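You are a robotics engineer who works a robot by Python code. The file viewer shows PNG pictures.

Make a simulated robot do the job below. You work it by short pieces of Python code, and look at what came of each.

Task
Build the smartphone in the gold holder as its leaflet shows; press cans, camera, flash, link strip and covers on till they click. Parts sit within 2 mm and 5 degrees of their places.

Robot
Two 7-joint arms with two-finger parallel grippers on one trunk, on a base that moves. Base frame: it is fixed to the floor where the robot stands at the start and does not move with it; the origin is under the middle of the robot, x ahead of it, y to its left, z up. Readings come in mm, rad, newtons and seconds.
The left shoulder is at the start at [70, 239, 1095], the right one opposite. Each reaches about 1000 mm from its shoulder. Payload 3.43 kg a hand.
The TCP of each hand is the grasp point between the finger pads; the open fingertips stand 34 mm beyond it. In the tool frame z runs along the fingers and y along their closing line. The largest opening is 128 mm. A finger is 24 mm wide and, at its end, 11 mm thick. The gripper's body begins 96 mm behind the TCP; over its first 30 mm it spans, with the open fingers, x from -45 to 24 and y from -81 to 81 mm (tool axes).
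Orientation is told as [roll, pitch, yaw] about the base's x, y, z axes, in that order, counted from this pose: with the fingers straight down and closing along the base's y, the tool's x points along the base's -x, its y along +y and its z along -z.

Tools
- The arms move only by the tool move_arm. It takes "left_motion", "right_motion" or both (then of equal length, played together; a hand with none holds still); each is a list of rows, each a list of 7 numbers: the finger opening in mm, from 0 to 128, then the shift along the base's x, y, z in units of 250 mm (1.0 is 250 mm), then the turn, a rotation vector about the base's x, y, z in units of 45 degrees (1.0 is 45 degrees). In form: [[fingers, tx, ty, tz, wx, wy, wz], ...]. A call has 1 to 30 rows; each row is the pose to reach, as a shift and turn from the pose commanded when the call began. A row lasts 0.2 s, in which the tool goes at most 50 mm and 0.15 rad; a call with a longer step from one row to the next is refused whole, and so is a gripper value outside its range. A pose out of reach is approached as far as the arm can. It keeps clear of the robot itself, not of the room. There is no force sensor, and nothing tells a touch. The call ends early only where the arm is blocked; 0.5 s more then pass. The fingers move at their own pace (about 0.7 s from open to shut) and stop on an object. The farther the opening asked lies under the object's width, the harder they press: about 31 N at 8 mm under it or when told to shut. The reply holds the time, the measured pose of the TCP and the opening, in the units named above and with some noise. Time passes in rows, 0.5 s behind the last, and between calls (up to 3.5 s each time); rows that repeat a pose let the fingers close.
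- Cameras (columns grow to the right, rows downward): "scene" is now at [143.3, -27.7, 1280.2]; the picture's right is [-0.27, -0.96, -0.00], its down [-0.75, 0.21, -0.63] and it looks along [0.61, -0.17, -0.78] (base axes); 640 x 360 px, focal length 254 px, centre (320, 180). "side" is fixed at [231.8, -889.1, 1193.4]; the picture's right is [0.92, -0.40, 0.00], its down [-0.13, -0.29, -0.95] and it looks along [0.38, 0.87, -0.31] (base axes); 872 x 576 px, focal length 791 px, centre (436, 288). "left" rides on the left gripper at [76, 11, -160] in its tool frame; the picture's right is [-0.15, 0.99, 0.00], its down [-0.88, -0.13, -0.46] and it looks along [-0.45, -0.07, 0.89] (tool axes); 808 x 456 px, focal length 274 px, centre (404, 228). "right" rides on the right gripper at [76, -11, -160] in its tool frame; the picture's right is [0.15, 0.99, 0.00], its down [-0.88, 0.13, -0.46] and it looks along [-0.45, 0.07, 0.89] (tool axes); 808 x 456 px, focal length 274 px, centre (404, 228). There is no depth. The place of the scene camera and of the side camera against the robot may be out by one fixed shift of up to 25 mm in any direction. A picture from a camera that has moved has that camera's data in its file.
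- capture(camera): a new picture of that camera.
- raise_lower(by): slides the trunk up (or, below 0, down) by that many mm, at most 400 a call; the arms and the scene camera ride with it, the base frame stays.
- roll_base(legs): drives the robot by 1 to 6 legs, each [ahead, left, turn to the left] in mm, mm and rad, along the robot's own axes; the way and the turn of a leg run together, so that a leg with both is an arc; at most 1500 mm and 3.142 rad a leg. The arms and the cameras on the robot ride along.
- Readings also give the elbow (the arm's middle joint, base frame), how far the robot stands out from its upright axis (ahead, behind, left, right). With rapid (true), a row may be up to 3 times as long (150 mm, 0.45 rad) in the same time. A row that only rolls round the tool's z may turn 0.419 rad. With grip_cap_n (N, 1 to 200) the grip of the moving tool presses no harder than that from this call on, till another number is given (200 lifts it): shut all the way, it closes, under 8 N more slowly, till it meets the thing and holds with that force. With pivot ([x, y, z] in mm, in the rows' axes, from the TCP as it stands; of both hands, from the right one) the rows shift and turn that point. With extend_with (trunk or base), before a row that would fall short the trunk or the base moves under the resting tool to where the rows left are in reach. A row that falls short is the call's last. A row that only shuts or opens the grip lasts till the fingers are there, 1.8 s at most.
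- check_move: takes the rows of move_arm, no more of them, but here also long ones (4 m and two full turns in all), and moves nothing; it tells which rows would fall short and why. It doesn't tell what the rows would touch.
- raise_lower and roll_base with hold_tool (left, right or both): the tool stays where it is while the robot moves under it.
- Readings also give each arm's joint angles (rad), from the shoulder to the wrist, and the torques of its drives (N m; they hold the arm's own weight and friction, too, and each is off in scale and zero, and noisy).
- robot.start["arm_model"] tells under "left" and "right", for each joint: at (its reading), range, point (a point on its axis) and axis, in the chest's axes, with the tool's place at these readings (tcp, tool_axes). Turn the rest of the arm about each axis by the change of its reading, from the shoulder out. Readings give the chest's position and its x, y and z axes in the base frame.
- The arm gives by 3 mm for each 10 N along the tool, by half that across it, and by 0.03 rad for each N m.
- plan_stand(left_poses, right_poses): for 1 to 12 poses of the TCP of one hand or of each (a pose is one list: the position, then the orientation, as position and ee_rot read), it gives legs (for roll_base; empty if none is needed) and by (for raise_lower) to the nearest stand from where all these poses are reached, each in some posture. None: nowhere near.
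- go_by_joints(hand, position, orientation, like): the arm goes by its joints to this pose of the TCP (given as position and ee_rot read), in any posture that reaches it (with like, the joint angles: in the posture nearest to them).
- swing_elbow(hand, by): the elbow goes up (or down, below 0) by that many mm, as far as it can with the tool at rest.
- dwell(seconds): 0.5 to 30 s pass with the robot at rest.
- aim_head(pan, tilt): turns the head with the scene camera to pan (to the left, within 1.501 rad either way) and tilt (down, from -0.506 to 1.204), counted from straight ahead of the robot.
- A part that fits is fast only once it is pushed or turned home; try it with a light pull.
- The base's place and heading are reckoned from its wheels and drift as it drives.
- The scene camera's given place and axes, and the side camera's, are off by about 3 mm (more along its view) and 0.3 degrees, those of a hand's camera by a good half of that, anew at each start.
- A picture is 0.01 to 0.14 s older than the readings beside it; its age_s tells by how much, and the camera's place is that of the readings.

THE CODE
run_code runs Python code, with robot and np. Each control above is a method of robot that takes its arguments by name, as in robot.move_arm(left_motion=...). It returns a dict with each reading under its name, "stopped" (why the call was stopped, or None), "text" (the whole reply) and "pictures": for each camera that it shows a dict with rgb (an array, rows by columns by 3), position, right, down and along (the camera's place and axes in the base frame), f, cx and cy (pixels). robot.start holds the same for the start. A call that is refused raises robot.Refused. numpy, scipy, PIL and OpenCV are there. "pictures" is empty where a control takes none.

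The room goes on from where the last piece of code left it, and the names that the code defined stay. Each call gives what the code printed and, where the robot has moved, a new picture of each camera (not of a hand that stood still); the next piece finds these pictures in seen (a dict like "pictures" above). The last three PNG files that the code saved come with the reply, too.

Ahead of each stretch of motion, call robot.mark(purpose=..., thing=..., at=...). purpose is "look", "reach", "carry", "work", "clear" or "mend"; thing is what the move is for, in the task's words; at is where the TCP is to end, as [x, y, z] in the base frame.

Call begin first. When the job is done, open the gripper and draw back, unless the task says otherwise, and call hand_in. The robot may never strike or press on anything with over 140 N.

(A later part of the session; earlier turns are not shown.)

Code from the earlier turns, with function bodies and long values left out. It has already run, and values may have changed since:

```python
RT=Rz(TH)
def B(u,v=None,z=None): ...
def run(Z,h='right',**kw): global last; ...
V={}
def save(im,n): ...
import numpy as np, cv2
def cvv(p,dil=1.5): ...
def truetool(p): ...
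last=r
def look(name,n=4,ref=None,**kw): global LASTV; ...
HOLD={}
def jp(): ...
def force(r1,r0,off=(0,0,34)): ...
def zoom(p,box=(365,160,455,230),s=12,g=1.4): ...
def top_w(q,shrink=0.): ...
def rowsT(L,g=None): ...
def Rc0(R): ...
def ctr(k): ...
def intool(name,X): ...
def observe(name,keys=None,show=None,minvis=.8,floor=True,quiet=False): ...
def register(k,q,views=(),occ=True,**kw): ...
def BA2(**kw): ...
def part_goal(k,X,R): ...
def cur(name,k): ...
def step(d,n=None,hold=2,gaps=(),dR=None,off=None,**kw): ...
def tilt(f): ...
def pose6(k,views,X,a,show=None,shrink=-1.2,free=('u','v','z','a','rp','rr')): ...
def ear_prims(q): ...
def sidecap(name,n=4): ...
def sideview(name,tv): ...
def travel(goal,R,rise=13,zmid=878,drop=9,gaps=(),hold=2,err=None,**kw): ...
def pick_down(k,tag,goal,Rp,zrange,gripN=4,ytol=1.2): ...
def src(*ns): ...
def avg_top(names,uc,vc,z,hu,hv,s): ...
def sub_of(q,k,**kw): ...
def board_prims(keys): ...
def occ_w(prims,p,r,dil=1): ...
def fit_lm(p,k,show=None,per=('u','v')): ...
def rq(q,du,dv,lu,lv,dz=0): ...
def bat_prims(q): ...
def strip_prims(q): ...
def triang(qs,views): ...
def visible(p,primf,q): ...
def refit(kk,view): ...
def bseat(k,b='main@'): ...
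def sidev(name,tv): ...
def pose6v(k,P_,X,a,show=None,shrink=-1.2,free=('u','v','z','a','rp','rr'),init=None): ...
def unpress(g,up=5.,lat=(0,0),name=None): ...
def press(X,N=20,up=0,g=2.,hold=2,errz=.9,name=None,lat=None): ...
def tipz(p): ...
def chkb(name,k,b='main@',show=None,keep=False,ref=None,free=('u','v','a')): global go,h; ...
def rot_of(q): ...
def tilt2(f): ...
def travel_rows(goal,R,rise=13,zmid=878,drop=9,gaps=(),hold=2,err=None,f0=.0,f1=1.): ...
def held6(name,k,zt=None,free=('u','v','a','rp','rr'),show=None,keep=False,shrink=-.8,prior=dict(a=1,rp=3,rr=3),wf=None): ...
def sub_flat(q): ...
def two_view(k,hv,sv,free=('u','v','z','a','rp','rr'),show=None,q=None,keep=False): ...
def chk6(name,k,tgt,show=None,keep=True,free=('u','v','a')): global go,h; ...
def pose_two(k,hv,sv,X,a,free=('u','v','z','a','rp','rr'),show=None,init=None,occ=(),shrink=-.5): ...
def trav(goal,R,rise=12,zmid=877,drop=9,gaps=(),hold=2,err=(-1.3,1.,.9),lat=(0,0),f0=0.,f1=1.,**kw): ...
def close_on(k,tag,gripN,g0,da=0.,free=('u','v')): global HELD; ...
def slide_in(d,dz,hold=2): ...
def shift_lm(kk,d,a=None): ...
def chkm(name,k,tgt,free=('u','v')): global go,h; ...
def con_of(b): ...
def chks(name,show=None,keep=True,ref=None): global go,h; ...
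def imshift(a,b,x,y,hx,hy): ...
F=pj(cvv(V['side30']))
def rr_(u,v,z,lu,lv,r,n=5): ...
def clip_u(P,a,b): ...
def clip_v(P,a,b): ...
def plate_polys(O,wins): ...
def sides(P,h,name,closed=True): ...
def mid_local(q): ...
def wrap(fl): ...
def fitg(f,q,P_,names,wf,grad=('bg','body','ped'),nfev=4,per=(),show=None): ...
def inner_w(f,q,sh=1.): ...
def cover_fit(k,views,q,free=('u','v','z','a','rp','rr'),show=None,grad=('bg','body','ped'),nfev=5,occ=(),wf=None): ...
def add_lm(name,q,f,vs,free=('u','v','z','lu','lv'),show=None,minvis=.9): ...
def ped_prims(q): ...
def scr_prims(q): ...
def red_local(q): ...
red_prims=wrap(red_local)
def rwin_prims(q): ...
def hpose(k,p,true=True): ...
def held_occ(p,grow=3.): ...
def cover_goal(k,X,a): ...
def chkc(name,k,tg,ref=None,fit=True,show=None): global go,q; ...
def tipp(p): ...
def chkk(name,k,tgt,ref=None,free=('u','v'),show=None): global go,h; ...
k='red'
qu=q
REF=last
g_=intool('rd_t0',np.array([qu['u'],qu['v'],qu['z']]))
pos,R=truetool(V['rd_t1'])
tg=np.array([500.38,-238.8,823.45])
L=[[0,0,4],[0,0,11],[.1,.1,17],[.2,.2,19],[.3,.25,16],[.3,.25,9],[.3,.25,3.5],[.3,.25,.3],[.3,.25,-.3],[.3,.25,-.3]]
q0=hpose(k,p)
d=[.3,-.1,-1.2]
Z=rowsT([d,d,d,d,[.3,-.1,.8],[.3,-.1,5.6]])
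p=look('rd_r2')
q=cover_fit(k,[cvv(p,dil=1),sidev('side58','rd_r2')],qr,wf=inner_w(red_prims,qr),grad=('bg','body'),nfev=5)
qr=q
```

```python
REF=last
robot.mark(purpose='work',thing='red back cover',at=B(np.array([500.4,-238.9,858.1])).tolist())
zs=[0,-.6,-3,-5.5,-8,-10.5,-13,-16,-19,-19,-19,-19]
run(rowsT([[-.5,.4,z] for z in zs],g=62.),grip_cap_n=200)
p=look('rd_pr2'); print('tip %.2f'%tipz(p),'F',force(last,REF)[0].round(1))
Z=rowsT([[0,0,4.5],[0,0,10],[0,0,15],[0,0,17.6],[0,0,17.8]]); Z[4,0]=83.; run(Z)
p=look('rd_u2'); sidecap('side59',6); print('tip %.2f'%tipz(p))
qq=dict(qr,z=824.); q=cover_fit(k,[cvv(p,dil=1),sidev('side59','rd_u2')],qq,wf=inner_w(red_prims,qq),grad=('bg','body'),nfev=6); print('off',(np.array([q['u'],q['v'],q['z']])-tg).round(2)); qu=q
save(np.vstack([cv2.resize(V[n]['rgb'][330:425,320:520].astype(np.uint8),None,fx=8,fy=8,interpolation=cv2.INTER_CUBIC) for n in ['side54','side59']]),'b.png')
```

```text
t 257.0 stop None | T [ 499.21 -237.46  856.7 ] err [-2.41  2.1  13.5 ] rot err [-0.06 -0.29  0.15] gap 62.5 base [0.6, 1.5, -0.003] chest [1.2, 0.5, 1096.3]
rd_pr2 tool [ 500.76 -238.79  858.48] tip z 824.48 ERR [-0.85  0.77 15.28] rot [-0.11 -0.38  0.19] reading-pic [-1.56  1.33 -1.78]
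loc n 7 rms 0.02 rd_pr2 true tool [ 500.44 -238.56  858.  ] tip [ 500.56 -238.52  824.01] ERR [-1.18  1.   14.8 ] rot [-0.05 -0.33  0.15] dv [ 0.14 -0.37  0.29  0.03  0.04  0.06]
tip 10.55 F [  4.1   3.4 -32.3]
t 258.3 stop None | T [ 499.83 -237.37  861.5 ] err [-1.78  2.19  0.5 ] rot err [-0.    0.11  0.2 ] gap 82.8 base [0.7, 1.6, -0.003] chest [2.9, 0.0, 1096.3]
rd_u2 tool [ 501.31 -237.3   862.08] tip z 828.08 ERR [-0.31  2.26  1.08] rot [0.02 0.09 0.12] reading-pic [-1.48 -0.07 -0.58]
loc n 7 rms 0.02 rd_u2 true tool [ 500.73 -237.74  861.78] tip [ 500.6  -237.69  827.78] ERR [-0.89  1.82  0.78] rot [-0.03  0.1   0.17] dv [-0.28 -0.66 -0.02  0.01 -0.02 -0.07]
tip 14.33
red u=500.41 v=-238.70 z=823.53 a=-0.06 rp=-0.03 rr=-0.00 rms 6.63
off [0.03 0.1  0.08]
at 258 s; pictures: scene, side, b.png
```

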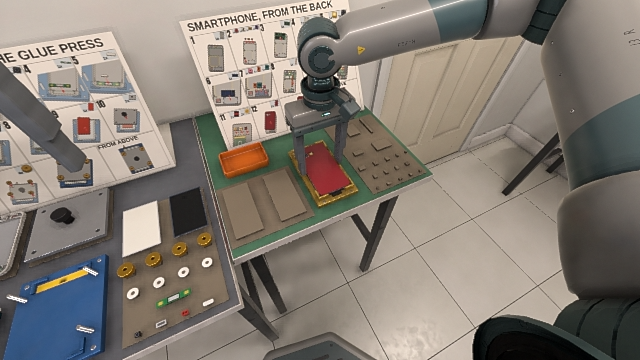

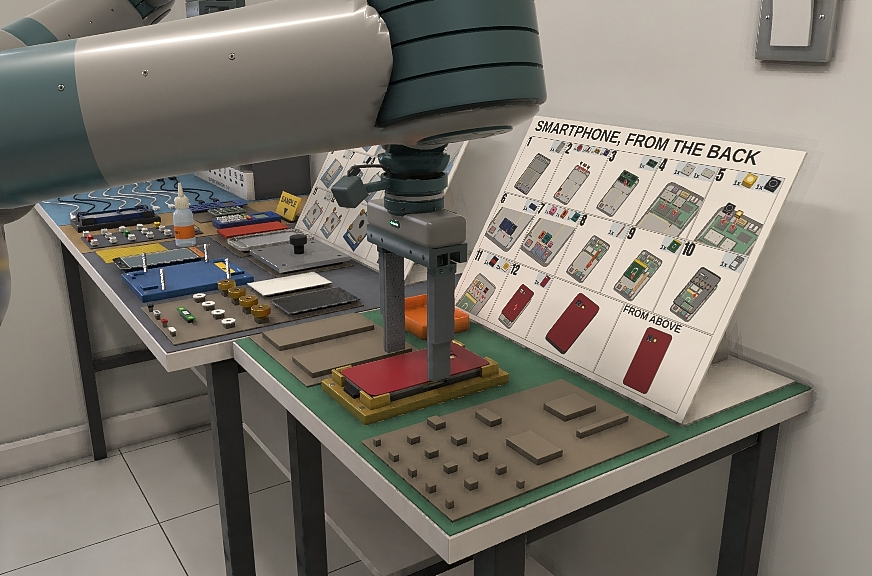

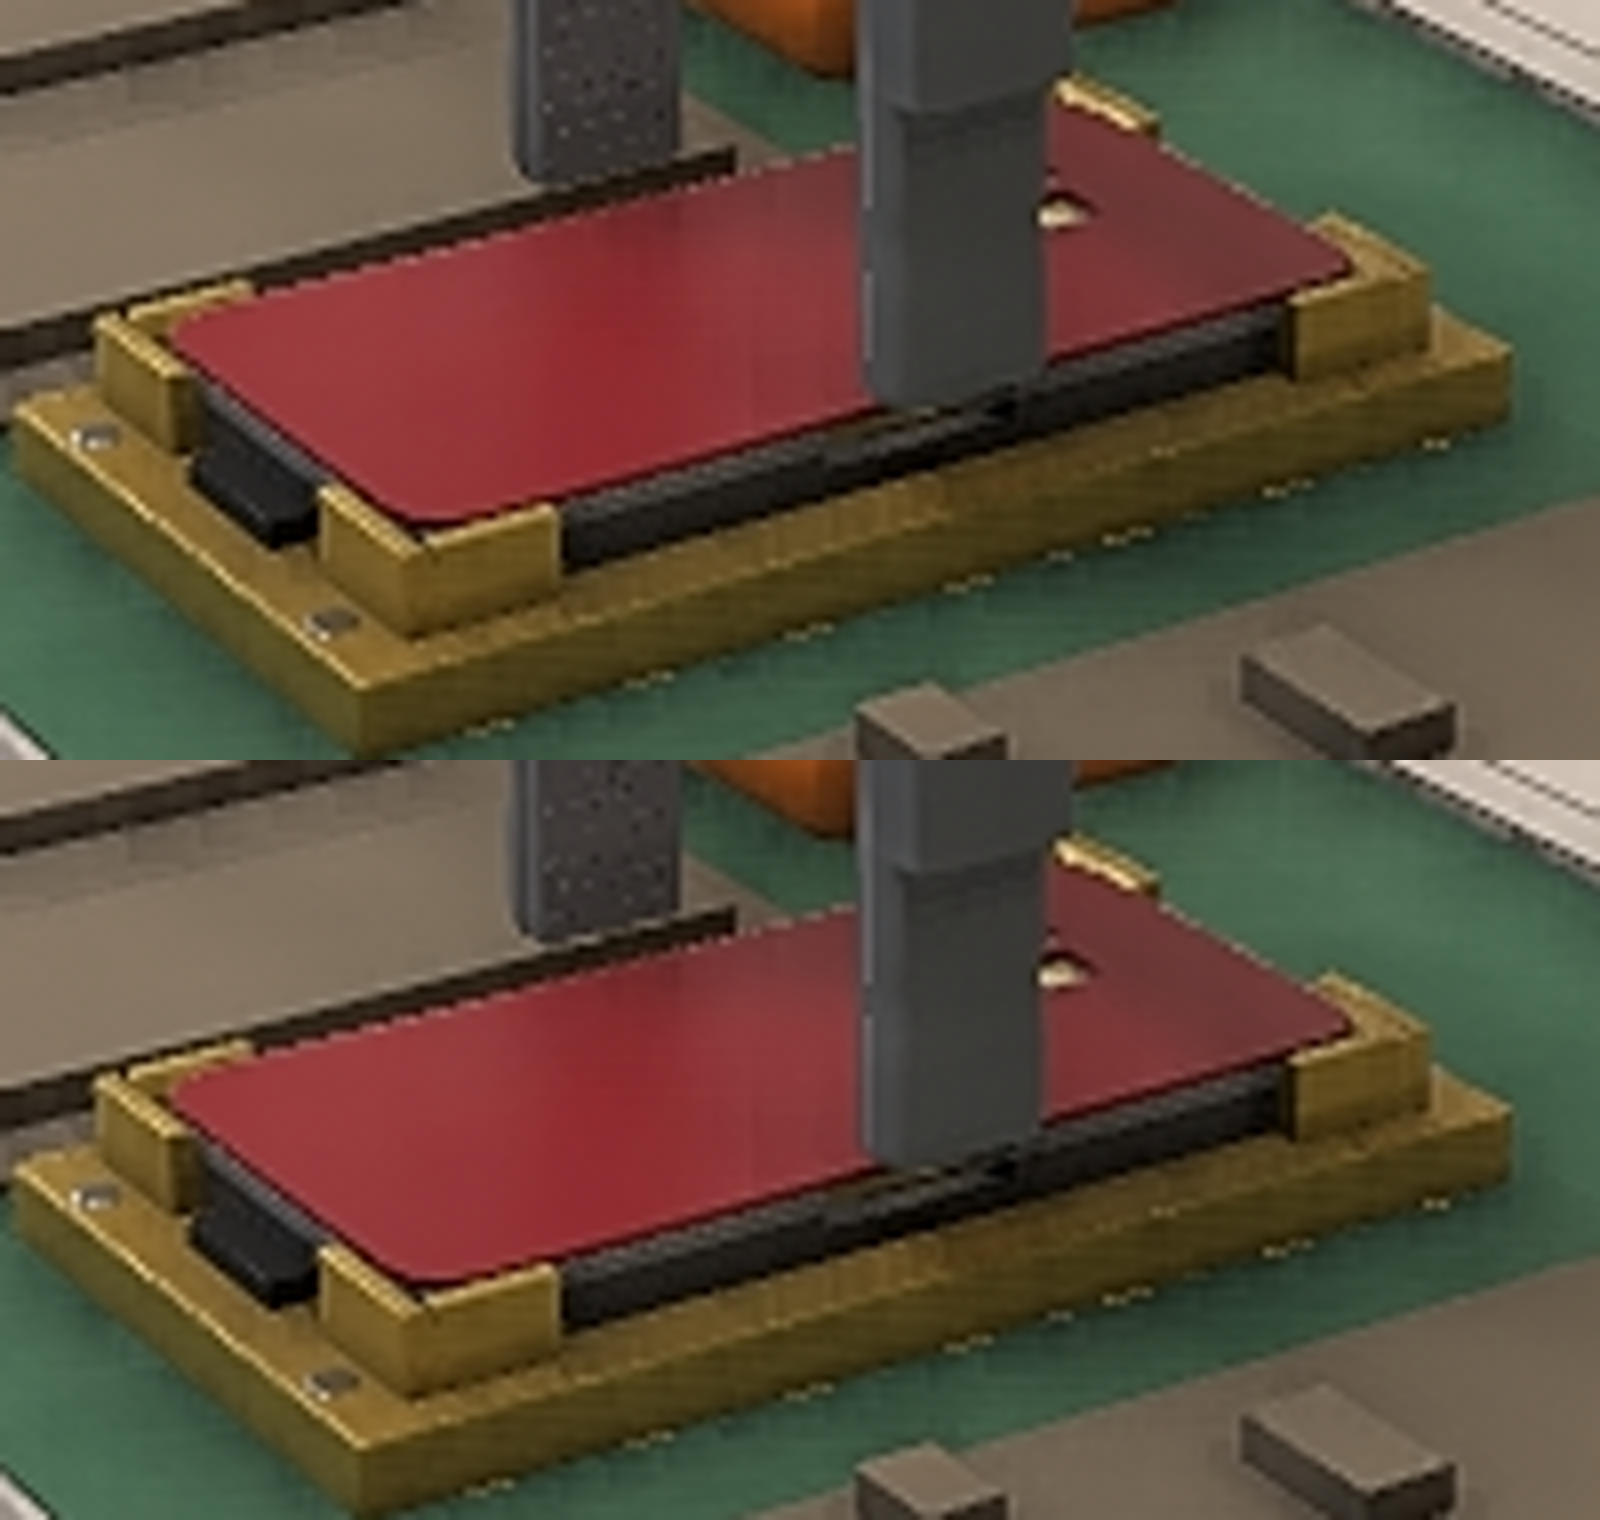

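```python
robot.mark(purpose='work',thing='red back cover',at=B(np.array([500.4,-238.8,856.2])).tolist())
Z=rowsT([[-.15,-.8,-3.],[-.15,-.8,-5.9],[-.15,-.8,-5.9],[-.15,-.8,-5.9],[-.15,-.8,-5.9]]); Z[4,0]=70.; run(Z,grip_cap_n=5)
p=look('rd_t2'); REF=last; g_=intool('rd_t2',np.array([qu['u'],qu['v'],qu['z']])); print('cover top in tool',g_.round(2),'gap',last['right_finger_gap']); jp()
def covz(hv,sv):
    sidecap(sv,6); return cover_fit('red',[cvv(V[hv],dil=1),sidev(sv,hv)],qu,wf=inner_w(red_prims,qu),grad=('bg','body'),nfev=6)
q=covz('rd_t2','side60')
if 31.3<g_[2]<33.3 and last['right_finger_gap']>75 and q['z']<824:
    run(rowsT([[0,0,.8],[0,0,.8]]))
    p=look('rd_t3'); print('F',force(last,REF)[0].round(1),'gap',last['right_finger_gap']); jp(); q=covz('rd_t3','side61')
```

```text
t 260.0 stop None | T [ 500.77 -238.96  856.7 ] err [-0.69  1.41  1.6 ] rot err [-0.    0.22  0.2 ] gap 77.6 base [0.6, 1.5, -0.003] chest [2.8, 0.0, 1096.4]
rd_t2 tool [ 500.4  -237.49  856.27] tip z 822.27 ERR [-1.07  2.87  1.17] rot [-0.02  0.25  0.25] reading-pic [ 0.38 -1.46  0.43]
loc n 7 rms 0.03 rd_t2 true tool [ 500.28 -238.97  855.85] tip [ 500.08 -238.94  821.85] ERR [-1.19  1.4   0.75] rot [-0.07  0.21  0.18] dv [-1.21 -0.59  0.22 -0.03 -0.08  0.03]
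cover top in tool [-0.32  0.24 32.31] gap 77.6
[1.796, 0.621, -1.878, 2.018, -1.478, 1.337, -1.958] [23.21, -0.4, 8.08, -1.97, -0.09, -0.01, 0.0] [432.1, -461.0, 1167.4]
red u=500.39 v=-238.69 z=823.41 a=-0.06 rp=0.03 rr=-0.07 rms 6.47
t 260.4 stop None | T [ 500.77 -238.96  856.7 ] err [-0.69  1.41  0.8 ] rot err [-0.    0.22  0.2 ] gap 77.6 base [0.6, 1.5, -0.003] chest [3.3, 0.0, 1096.3]
rd_t3 tool [ 500.37 -237.5   856.25] tip z 822.25 ERR [-1.1   2.87  0.35] rot [-0.02  0.26  0.24] reading-pic [ 0.41 -1.46  0.45]
loc n 7 rms 0.02 rd_t3 true tool [ 500.29 -238.97  855.89] tip [ 500.08 -238.94  821.89] ERR [-1.17  1.39 -0.01] rot [-0.07  0.23  0.18] dv [-1.22 -0.5   0.19 -0.02 -0.07  0.03]
F [-1.  -0.7  5. ] gap 77.6
[1.796, 0.621, -1.878, 2.018, -1.477, 1.337, -1.957] [25.33, -0.05, 9.41, -1.23, 0.03, 0.28, 0.1] [427.7, -463.4, 1169.8]
red u=500.40 v=-238.69 z=823.42 a=-0.06 rp=0.04 rr=-0.07 rms 6.43
at 260 s; pictures: scene, right, side
```

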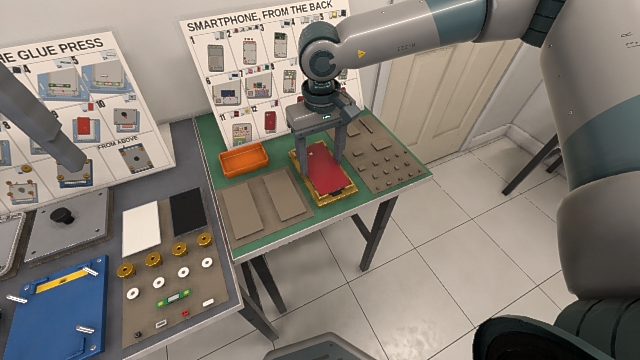

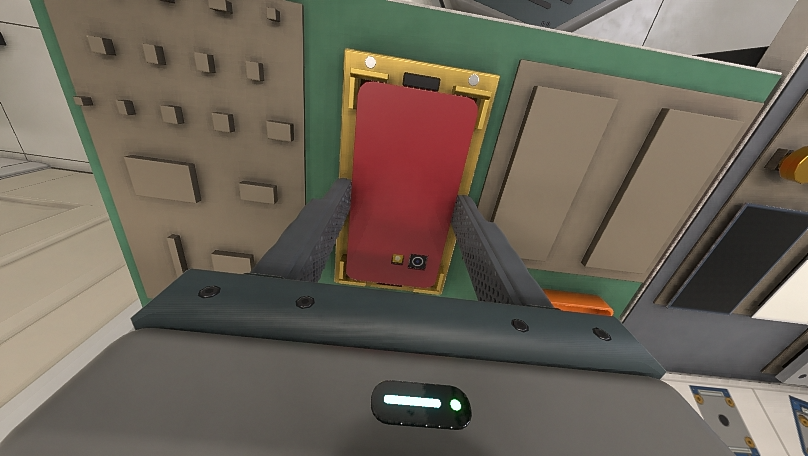

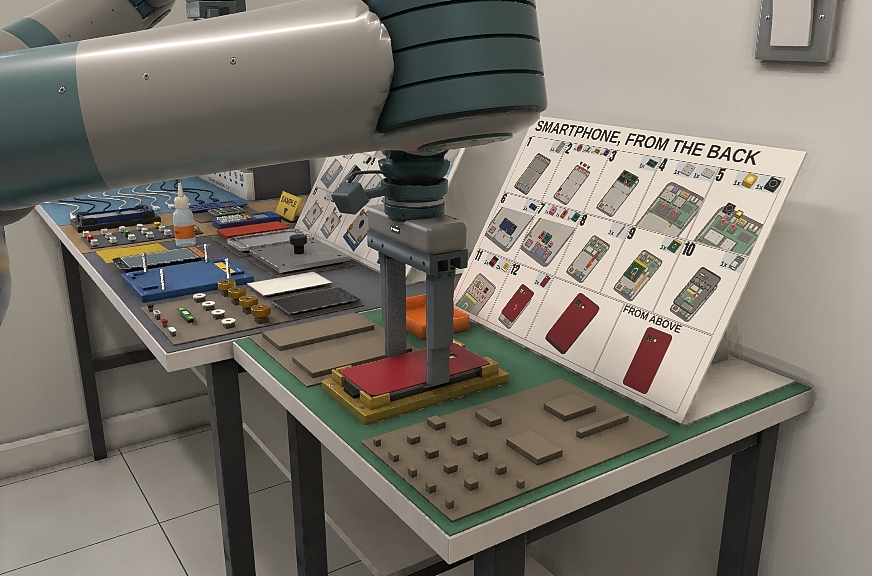

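```python
run(rowsT([[0,0,.6],[0,0,.6]]))
p=look('rd_t4'); print('F',force(last,REF)[0].round(1),'gap',last['right_finger_gap']); jp(); q=covz('rd_t4','side62')
if q['z']<824:
    run(rowsT([[0,0,.6],[0,0,.6]]))
    p=look('rd_t5'); print('F',force(last,REF)[0].round(1),'gap',last['right_finger_gap']); jp(); q=covz('rd_t5','side63')
```

```text
t 260.9 stop None | T [ 500.66 -239.04  856.7 ] err [-0.81  1.33  0.2 ] rot err [-0.    0.22  0.2 ] gap 77.6 base [0.6, 1.5, -0.003] chest [3.4, 0.0, 1096.3]
rd_t4 tool [ 500.34 -237.47  856.29] tip z 822.29 ERR [-1.12  2.89 -0.21] rot [-0.02  0.23  0.24] reading-pic [ 0.31 -1.57  0.41]
loc n 7 rms 0.03 rd_t4 true tool [ 500.27 -238.99  855.88] tip [ 500.08 -238.95  821.88] ERR [-1.2   1.37 -0.62] rot [-0.06  0.2   0.18] dv [-1.29 -0.54  0.23 -0.03 -0.07  0.04]
F [-1.4 -0.5  3.2] gap 77.6
[1.796, 0.621, -1.878, 2.019, -1.478, 1.337, -1.957] [24.37, -0.33, 8.76, -1.31, 0.18, 0.26, 0.05] [427.7, -463.4, 1169.8]
red u=500.40 v=-238.70 z=823.43 a=-0.06 rp=0.02 rr=-0.07 rms 6.50
t 261.5 stop None | T [ 500.28 -238.87  859.2 ] err [-1.18  1.49  2.1 ] rot err [-0.    0.11  0.2 ] gap 77.6 base [0.6, 1.5, -0.003] chest [2.7, -0.2, 1096.5]
rd_t5 tool [ 499.44 -239.91  858.9 ] tip z 824.90 ERR [-2.02  0.45  1.8 ] rot [0.02 0.15 0.16] reading-pic [0.84 1.04 0.3 ]
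loc n 7 rms 0.02 rd_t5 true tool [ 499.63 -239.43  858.65] tip [ 499.49 -239.38  824.65] ERR [-1.84  0.93  1.55] rot [-0.03  0.12  0.17] dv [ 0.59  0.02  0.33 -0.03 -0.04 -0.03]
F [-0.6  0.9  0.6] gap 77.6
[1.799, 0.623, -1.876, 2.019, -1.475, 1.339, -1.957] [23.41, -1.49, 8.31, -1.31, 0.11, -0.14, -0.03] [427.3, -463.2, 1172.0]
red u=500.54 v=-239.07 z=825.24 a=-0.03 rp=-0.09 rr=-1.02 rms 5.43
at 261 s; pictures: scene, side
```

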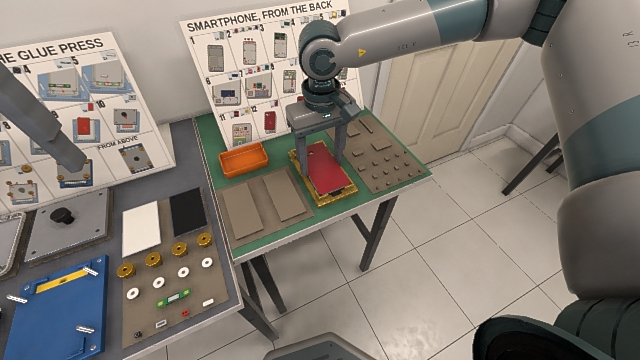

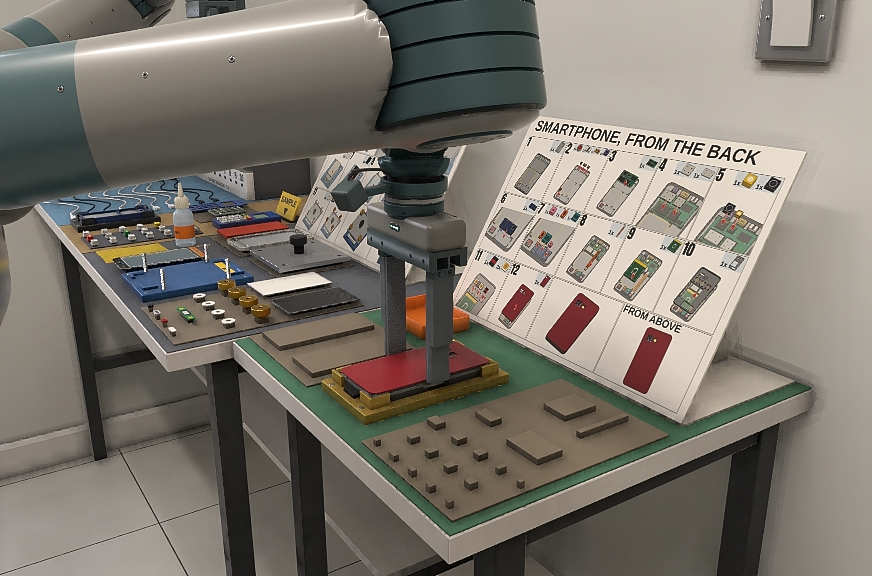

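```python
print(intool('rd_t5',np.array([q['u'],q['v'],q['z']])).round(2))
q1=cover_fit('red',[cvv(V['rd_t5'],dil=1),sidev('side63','rd_t5')],q,wf=inner_w(red_prims,q),grad=('bg','body'),nfev=8)
for s in(1,-1): print(s,intool('rd_t5',np.array([q1['u'],q1['v'],q1['z']])+rot_of(q1)@[0,39*s,0]).round(2))
save(np.vstack([cv2.resize(V[n]['rgb'][330:425,320:520].astype(np.uint8),None,fx=8,fy=8,interpolation=cv2.INTER_CUBIC) for n in ['side62','side63']]),'b.png')
```

```text
[-1.05  0.32 33.41]
red u=500.33 v=-239.05 z=825.45 a=-0.17 rp=-0.09 rr=-0.77 rms 5.30
1 [-0.94 39.33 33.78]
-1 [ -0.74 -38.67  32.61]
at 261 s; pictures: b.png
```

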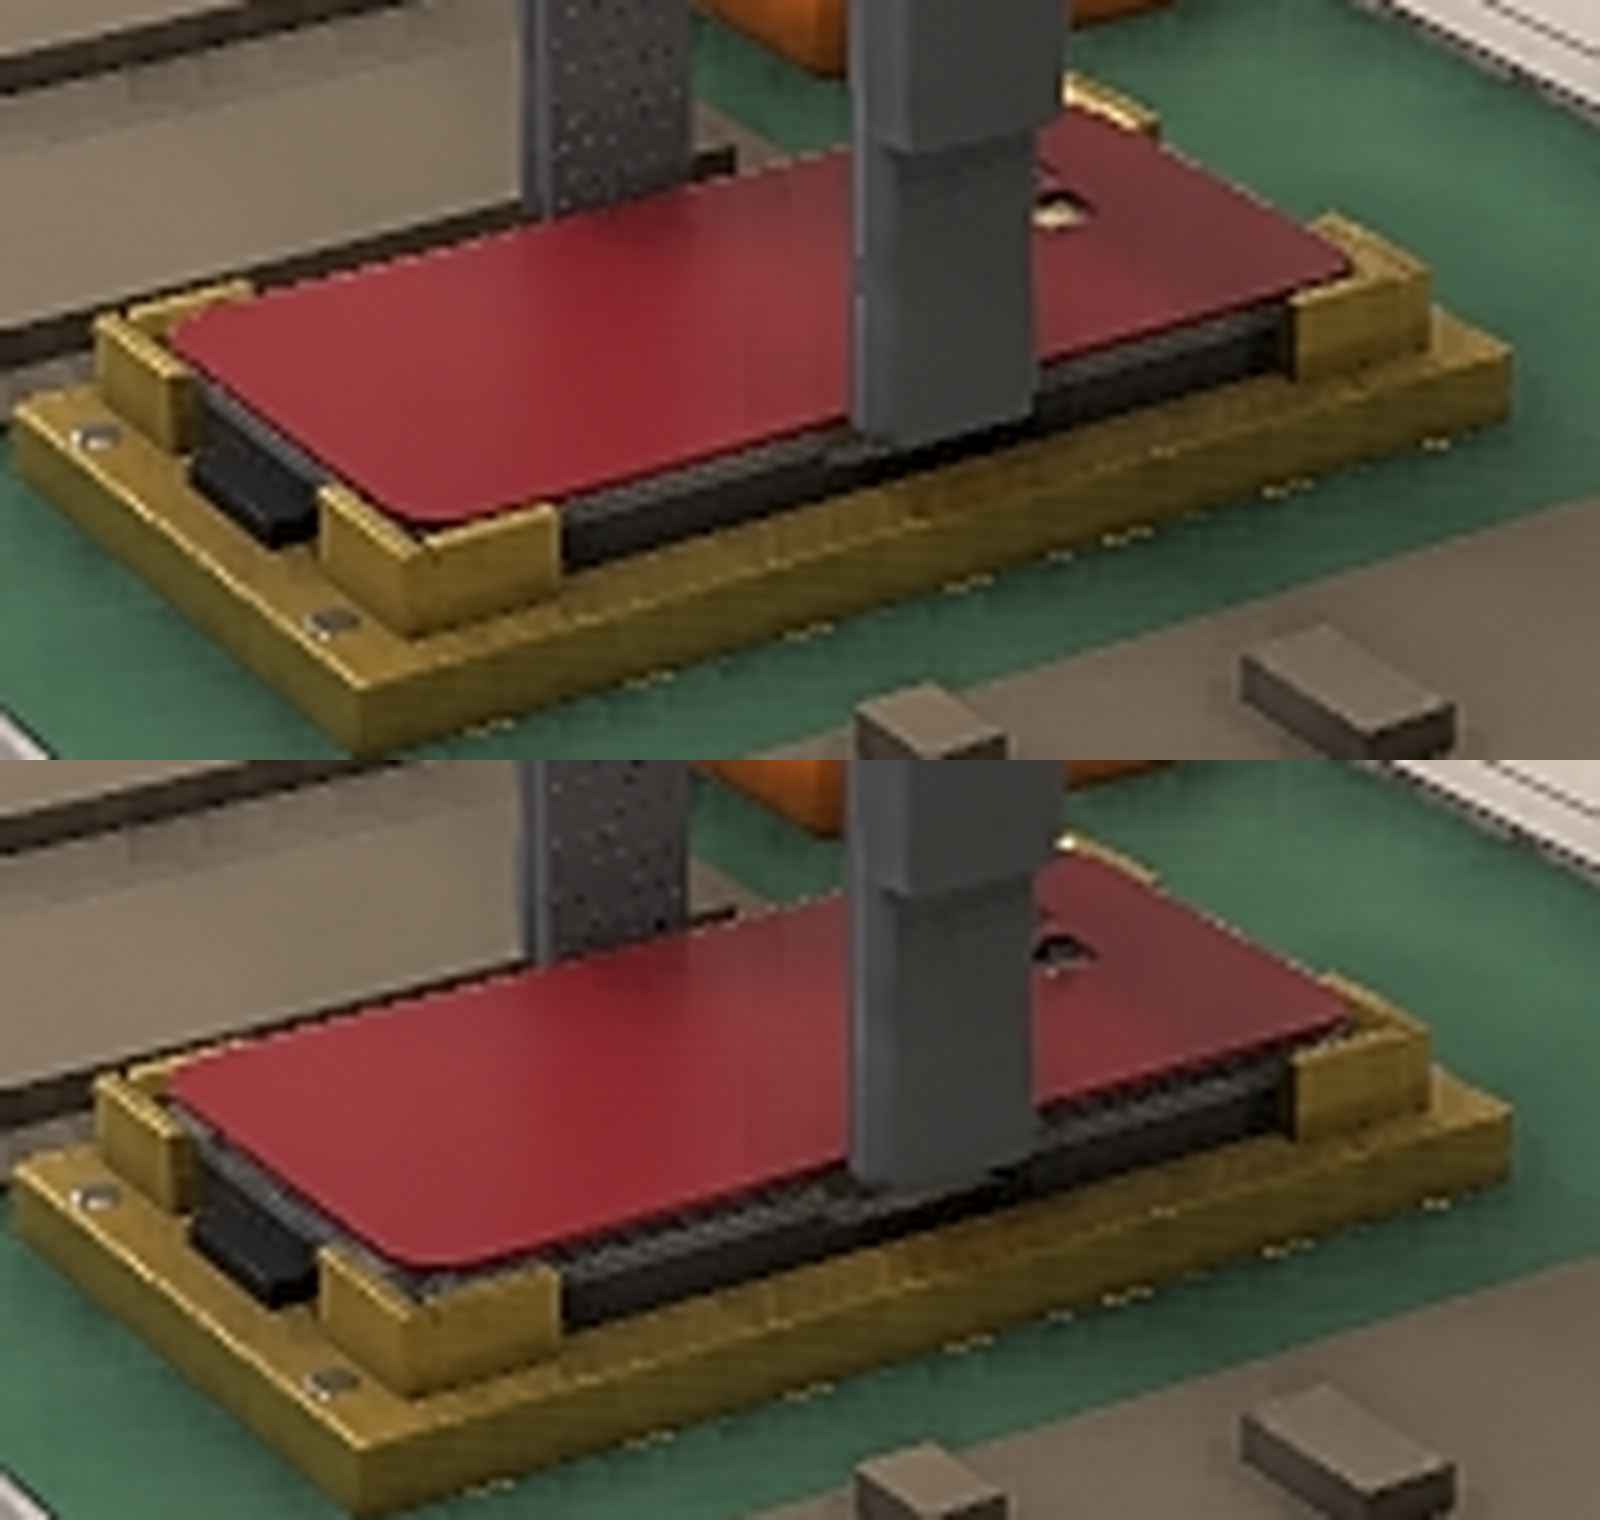

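```python
qa=dict(q,u=499.8,v=-239.15,z=826.2,rp=0.,rr=0.,a=-.08)
for it in range(2): qa=cover_fit('red',[cvv(V['rd_t5'],dil=1),sidev('side63','rd_t5')],qa,wf=inner_w(red_prims,qa),grad=('bg','body'),nfev=6)
for s in(1,0,-1): print(s,intool('rd_t5',np.array([qa['u'],qa['v'],qa['z']])+rot_of(qa)@[0,39*s,0]).round(2))
# in-hand image shift between holding (t4) and freed (t5)
for x,y in[(397,259),(417,261),(362,86),(472,102)]: print(x,y,imshift(V['rd_t4']['rgb'],V['rd_t5']['rgb'],x,y,7,7))
# grey cover / frame side: unchanged?
for nm,X in [('midR1',[455,-277.9,819.3]),('midR2',[545,-277.9,819.3]),('frame',[455,-277.9,815])]:
    x,y=np.round(F(np.array([X]))[0]).astype(int); print(nm,x,y,[imshift(V[m]['rgb'],V['side63']['rgb'],x,y+1,6,2) for m in ['side41','side57']])
```

```text
red u=499.81 v=-239.20 z=826.15 a=-0.05 rp=0.02 rr=0.16 rms 5.85
red u=499.81 v=-239.21 z=826.15 a=-0.05 rp=0.02 rr=0.16 rms 5.85
1 [-0.33 39.18 32.45]
0 [-0.32  0.18 32.51]
-1 [ -0.3  -38.82  32.56]
397 259 (array([ 0.25, -1.46]), 24.8)
417 261 (array([ 0.21, -0.93]), 23.6)
362 86 (array([ 0.71, -0.3 ]), 14.9)
472 102 (array([0.21, 0.45]), 11.4)
midR1 399 393 [(array([ 0.29, -0.06]), 5.7), (array([0.04, 0.02]), 2.0)]
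midR2 469 373 [(array([0.33, 0.  ]), 6.8), (array([-0.04,  0.01]), 1.9)]
frame 399 397 [(array([-0.  ,  0.03]), 2.9), (array([-0.03,  0.02]), 1.8)]
at 261 s; pictures: none, as the robot has not moved
```

```python
pos,R=truetool(V['rd_t5']); HOLD[k]=dict(off=(B(np.array([qa['u'],qa['v'],qa['z']]))-pos)@R,Rr=R.T@RT@rot_of(dict(a=qa['a'],rp=0.,rr=.05)),da=0.); HELD='red'
tg=np.array([500.4,-238.75,823.45])
robot.mark(purpose='mend',thing='red back cover',at=B(np.array([500.25,-238.9,857.4])).tolist())
L=[[0,0,4],[0,0,11],[.1,.1,16],[.2,.1,18],[.35,.15,15],[.35,.15,8],[.35,.15,3],[.35,.15,.2],[.35,.15,-.4],[.35,.15,-.4]]
run(rowsT(L,g=0.),grip_cap_n=8)
p=chkc('rd_p5',k,tg,fit=False); sidecap('side64')
q0=hpose(k,p); q=cover_fit(k,[cvv(p,dil=1),sidev('side64','rd_p5')],q0,wf=inner_w(red_prims,q0),grad=('bg','body'),nfev=5)
```

```text
t 263.5 stop None | T [ 499.36 -239.52  857.9 ] err [-2.46  0.69  1.2 ] rot err [-0.12  0.22  0.2 ] gap 77.6 base [0.6, 1.5, -0.003] chest [4.2, 0.5, 1095.5]
rd_p5 tool [ 501.08 -239.57  858.69] tip z 824.69 ERR [-0.73  0.64  1.99] rot [-0.05  0.22  0.12] reading-pic [-1.73  0.05 -0.79]
loc n 7 rms 0.02 rd_p5 true tool [ 500.62 -239.2   858.31] tip [ 500.42 -239.18  824.31] ERR [-1.2   1.01  1.61] rot [-0.09  0.22  0.19] dv [ 0.44 -0.53  0.16  0.    0.   -0.09]
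expected u=500.74 v=-239.01 z=825.81 a=-0.02 rp=0.10 rr=-0.01
go [-0.34  0.26 -2.36] tip 10.86 F [ 0.1  0.9 -0.2]
red u=500.60 v=-238.99 z=826.04 a=-0.05 rp=0.10 rr=0.03 rms 6.16
at 264 s; pictures: scene, side
```

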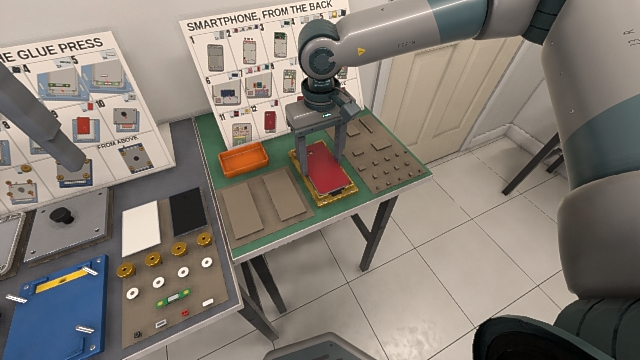

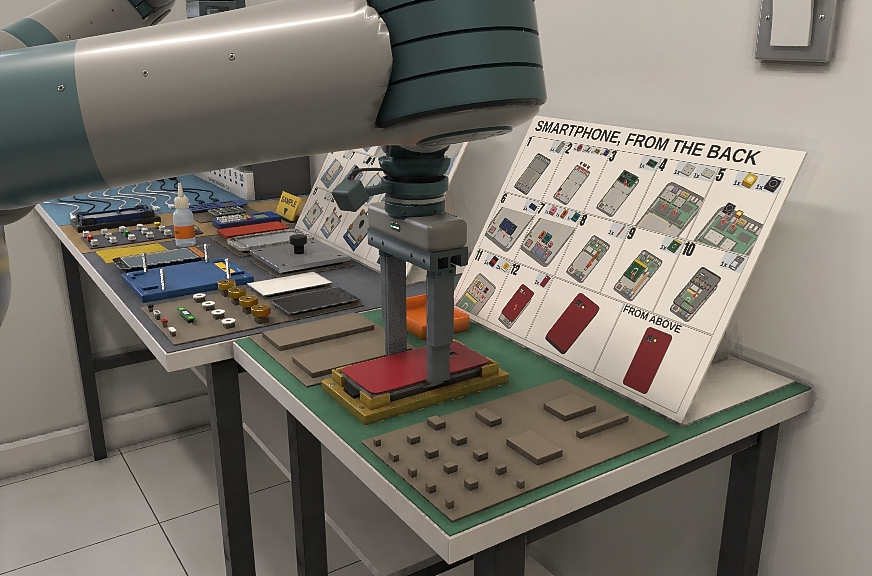

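```python
robot.mark(purpose='mend',thing='red back cover',at=B(np.array([500.35,-238.85,862.5])).tolist())
d=[-.15,.2,-1.2]; Z=rowsT([d,d,d,d,[-.3,.4,.8],[-.4,.5,5.4]]); Z[3:,0]=82.5; run(Z); HELD=None; qr=dict(q,z=824.7)
p=look('rd_r3'); sidecap('side65',6); print('tip %.2f'%tipz(p))
q=cover_fit(k,[cvv(p,dil=1),sidev('side65','rd_r3')],qr,wf=inner_w(red_prims,qr),grad=('bg','body'),nfev=5); print('off',(np.array([q['u'],q['v'],q['z']])-tg).round(2)); qr=q
```

```text
t 265.3 stop None | T [ 500.16 -237.83  862.9 ] err [-1.26  1.88  0.8 ] rot err [-0.    0.22  0.2 ] gap 82.3 base [0.6, 1.5, -0.003] chest [4.2, 0.6, 1095.5]
rd_r3 tool [ 499.94 -237.69  863.16] tip z 829.16 ERR [-1.47  2.02  1.06] rot [-0.04  0.18  0.28] reading-pic [ 0.22 -0.14 -0.26]
loc n 7 rms 0.02 rd_r3 true tool [ 499.87 -238.59  863.04] tip [ 499.68 -238.57  829.04] ERR [-1.55  1.12  0.94] rot [-0.08  0.2   0.18] dv [-0.64 -0.15  0.01  0.03 -0.08  0.07]
tip 15.59
red u=500.48 v=-238.71 z=824.67 a=-0.04 rp=-0.05 rr=0.05 rms 6.16
off [0.08 0.04 1.22]
at 265 s; pictures: scene, right, side
```

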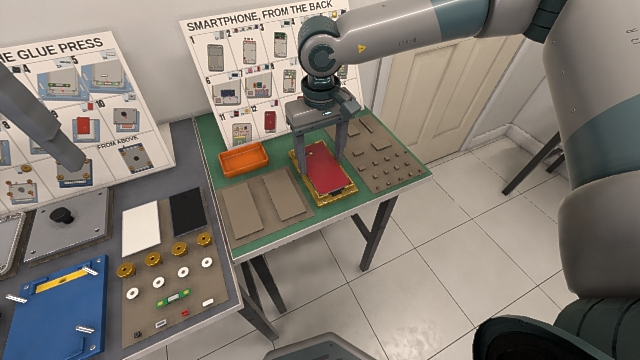

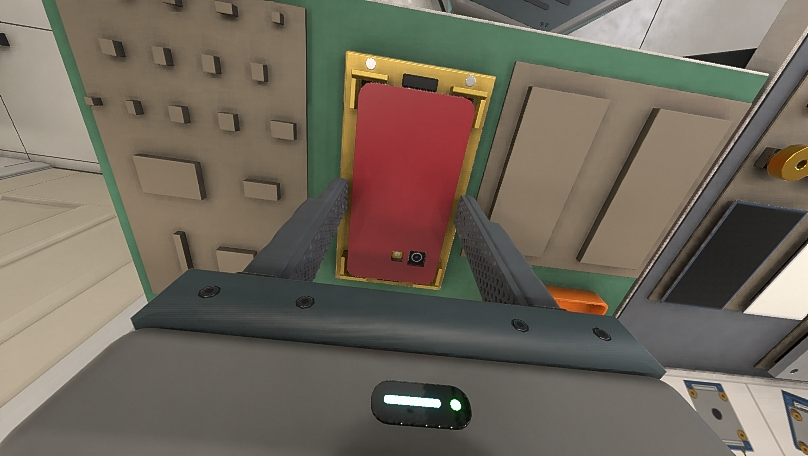

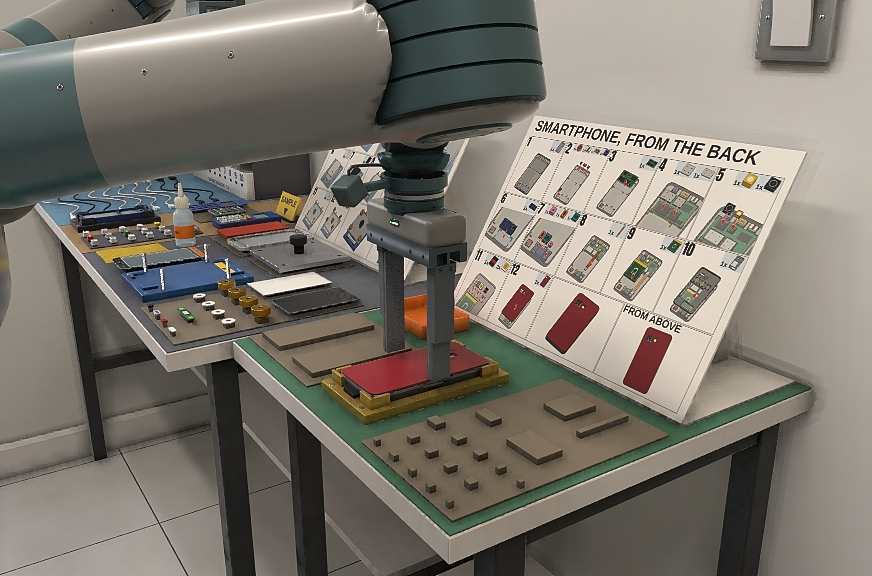

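```python
REF=last
robot.mark(purpose='work',thing='red back cover',at=B(np.array([500.4,-238.9,858.1])).tolist())
zs=[0,-.6,-3,-5.5,-8,-11,-14,-17,-20,-20,-20,-20]
run(rowsT([[.3,-.2,z] for z in zs],g=62.),grip_cap_n=200)
p=look('rd_pr3'); print('tip %.2f'%tipz(p),'F',force(last,REF)[0].round(1))
Z=rowsT([[0,0,5],[0,0,11],[0,0,16],[0,0,18.6],[0,0,18.8]]); Z[4,0]=83.; run(Z)
p=look('rd_u3'); sidecap('side66',6); print('tip %.2f'%tipz(p))
qq=dict(qr,z=824.); q=cover_fit(k,[cvv(p,dil=1),sidev('side66','rd_u3')],qq,wf=inner_w(red_prims,qq),grad=('bg','body'),nfev=6); print('off',(np.array([q['u'],q['v'],q['z']])-tg).round(2)); qu=q
save(np.vstack([cv2.resize(V[n]['rgb'][330:425,320:520].astype(np.uint8),None,fx=8,fy=8,interpolation=cv2.INTER_CUBIC) for n in ['side65','side66']]),'b.png')
```

```text
t 268.0 stop None | T [ 500.71 -238.74  857.6 ] err [-1.01  1.17 15.5 ] rot err [-0.29 -0.35  0.2 ] gap 61.8 base [0.6, 1.5, -0.003] chest [0.6, 1.0, 1096.6]
rd_pr3 tool [ 499.34 -238.3   857.83] tip z 823.83 ERR [-2.37  1.61 15.73] rot [-0.06 -0.33  0.27] reading-pic [ 1.37 -0.44 -0.23]
loc n 7 rms 0.02 rd_pr3 true tool [ 500.46 -238.64  858.03] tip [ 500.58 -238.62  824.03] ERR [-1.26  1.28 15.93] rot [-0.08 -0.33  0.21] dv [-0.35  1.05  0.31  0.01 -0.05  0.04]
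tip 10.58 F [  4.6   3.1 -36.2]
t 269.5 stop None | T [ 500.51 -238.71  860.9 ] err [-1.2   1.21 -0.  ] rot err [-0.12  0.17  0.15] gap 82.6 base [0.6, 1.5, -0.003] chest [4.2, 0.8, 1095.5]
rd_u3 tool [ 500.25 -238.43  861.58] tip z 827.58 ERR [-1.46  1.49  0.68] rot [0.02 0.17 0.16] reading-pic [ 0.26 -0.28 -0.68]
loc n 7 rms 0.03 rd_u3 true tool [ 500.46 -239.21  862.06] tip [ 500.3  -239.16  828.06] ERR [-1.26  0.7   1.16] rot [-0.03  0.15  0.19] dv [-0.69  0.25 -0.39 -0.01 -0.04 -0.05]
tip 14.60
red u=500.45 v=-238.67 z=823.52 a=-0.06 rp=-0.05 rr=0.01 rms 6.47
off [0.05 0.08 0.07]
at 270 s; pictures: scene, side, b.png
```

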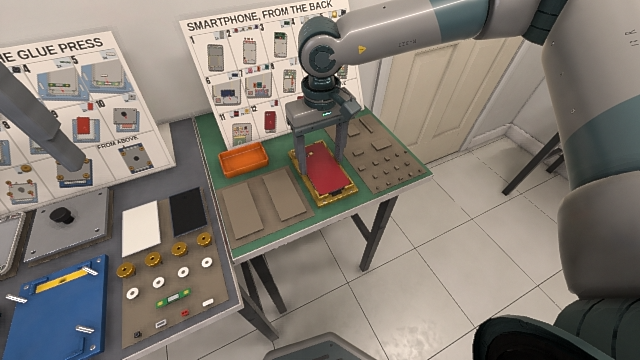

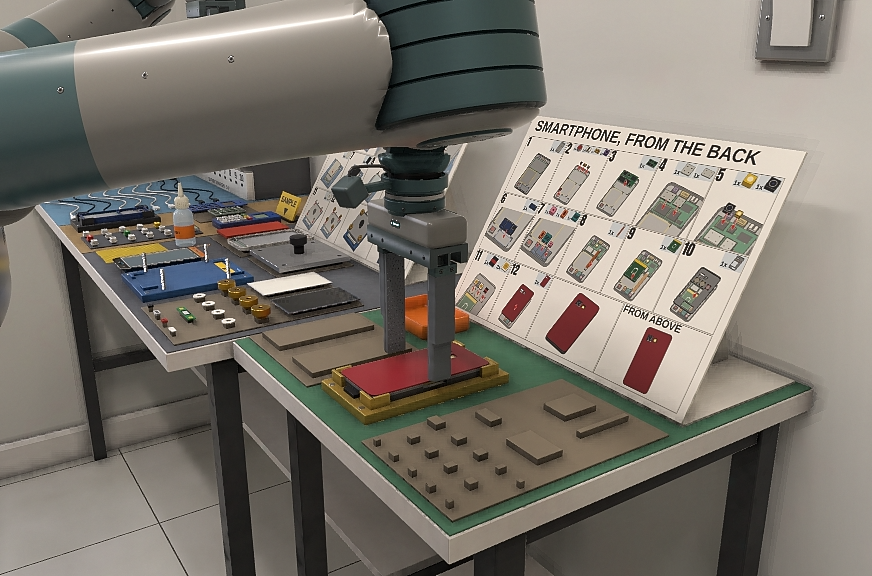

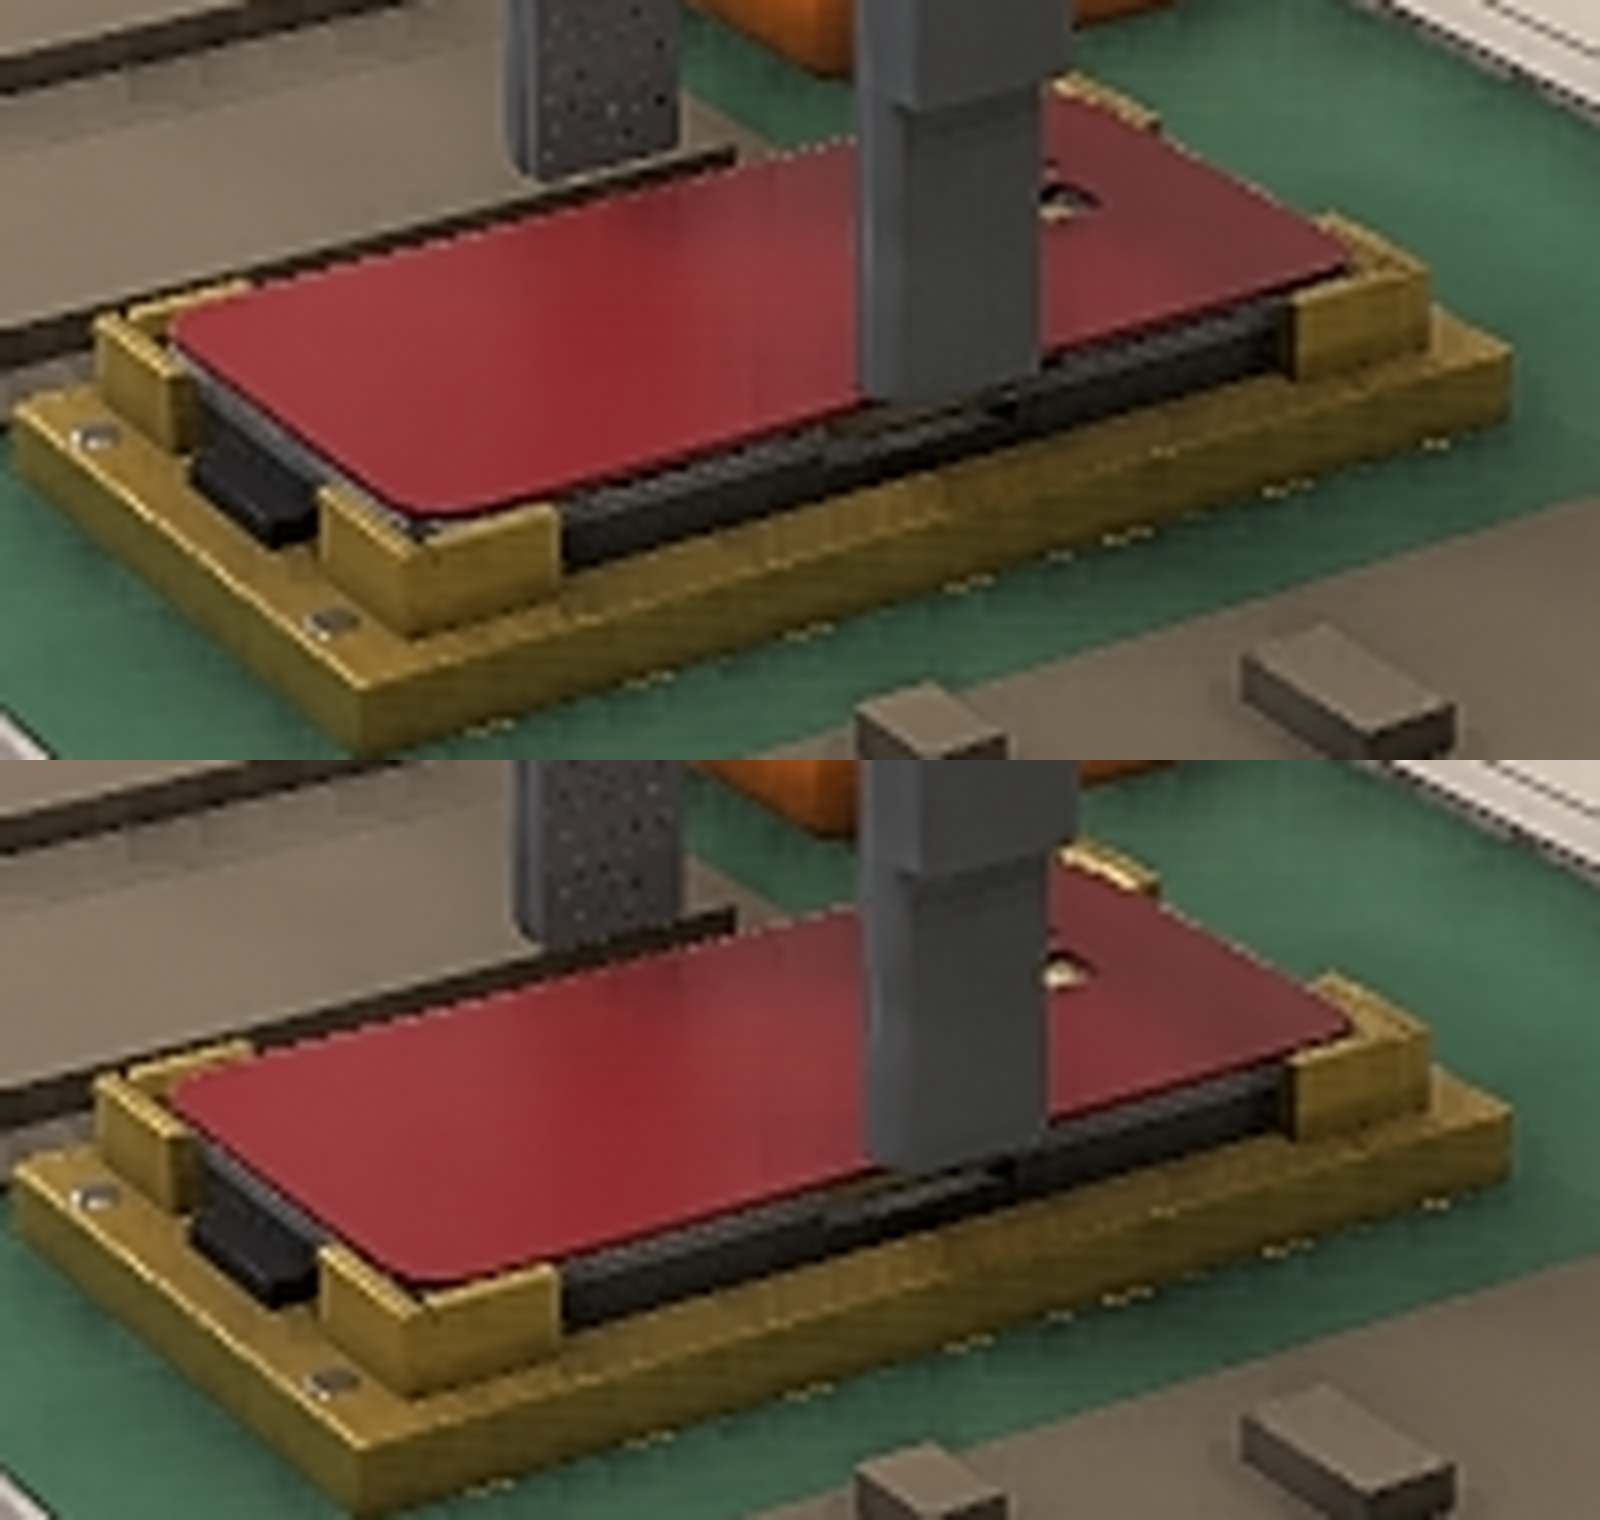

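```python
robot.mark(purpose='work',thing='red back cover',at=B(np.array([500.4,-238.8,857.8])).tolist())
d=[0,.25,-6.2]; Z=rowsT([[0,.25,-3.1],d,d,d,d]); Z[4,0]=70.; run(Z,grip_cap_n=1)
p=look('rd_t6'); REF=last; g_=intool('rd_t6',np.array([qu['u'],qu['v'],qu['z']])); print('cover top in tool',g_.round(2),'gap',last['right_finger_gap'])
q=covz('rd_t6','side67')
save(zoom(p,(320,160,500,250),9),'a.png')
```

```text
t 271.4 stop None | T [ 500.48 -238.9   855.8 ] err [-1.24  0.76  1.1 ] rot err [-0.23  0.28  0.26] gap 77.8 base [0.6, 1.5, -0.003] chest [4.1, 0.9, 1095.5]
rd_t6 tool [ 501.37 -239.27  856.99] tip z 822.99 ERR [-0.34  0.39  2.29] rot [-0.13  0.14  0.21] reading-pic [-0.89  0.37 -1.19]
loc n 7 rms 0.02 rd_t6 true tool [ 501.   -238.94  856.21] tip [ 500.82 -238.94  822.21] ERR [-0.71  0.72  1.51] rot [-0.1   0.18  0.21] dv [ 0.29 -0.51  0.55  0.04  0.03  0.01]
cover top in tool [ 0.38  0.27 32.69] gap 77.8
red u=500.36 v=-238.73 z=823.44 a=-0.08 rp=0.00 rr=-0.07 rms 6.72
at 271 s; pictures: scene, right, side, a.png
```

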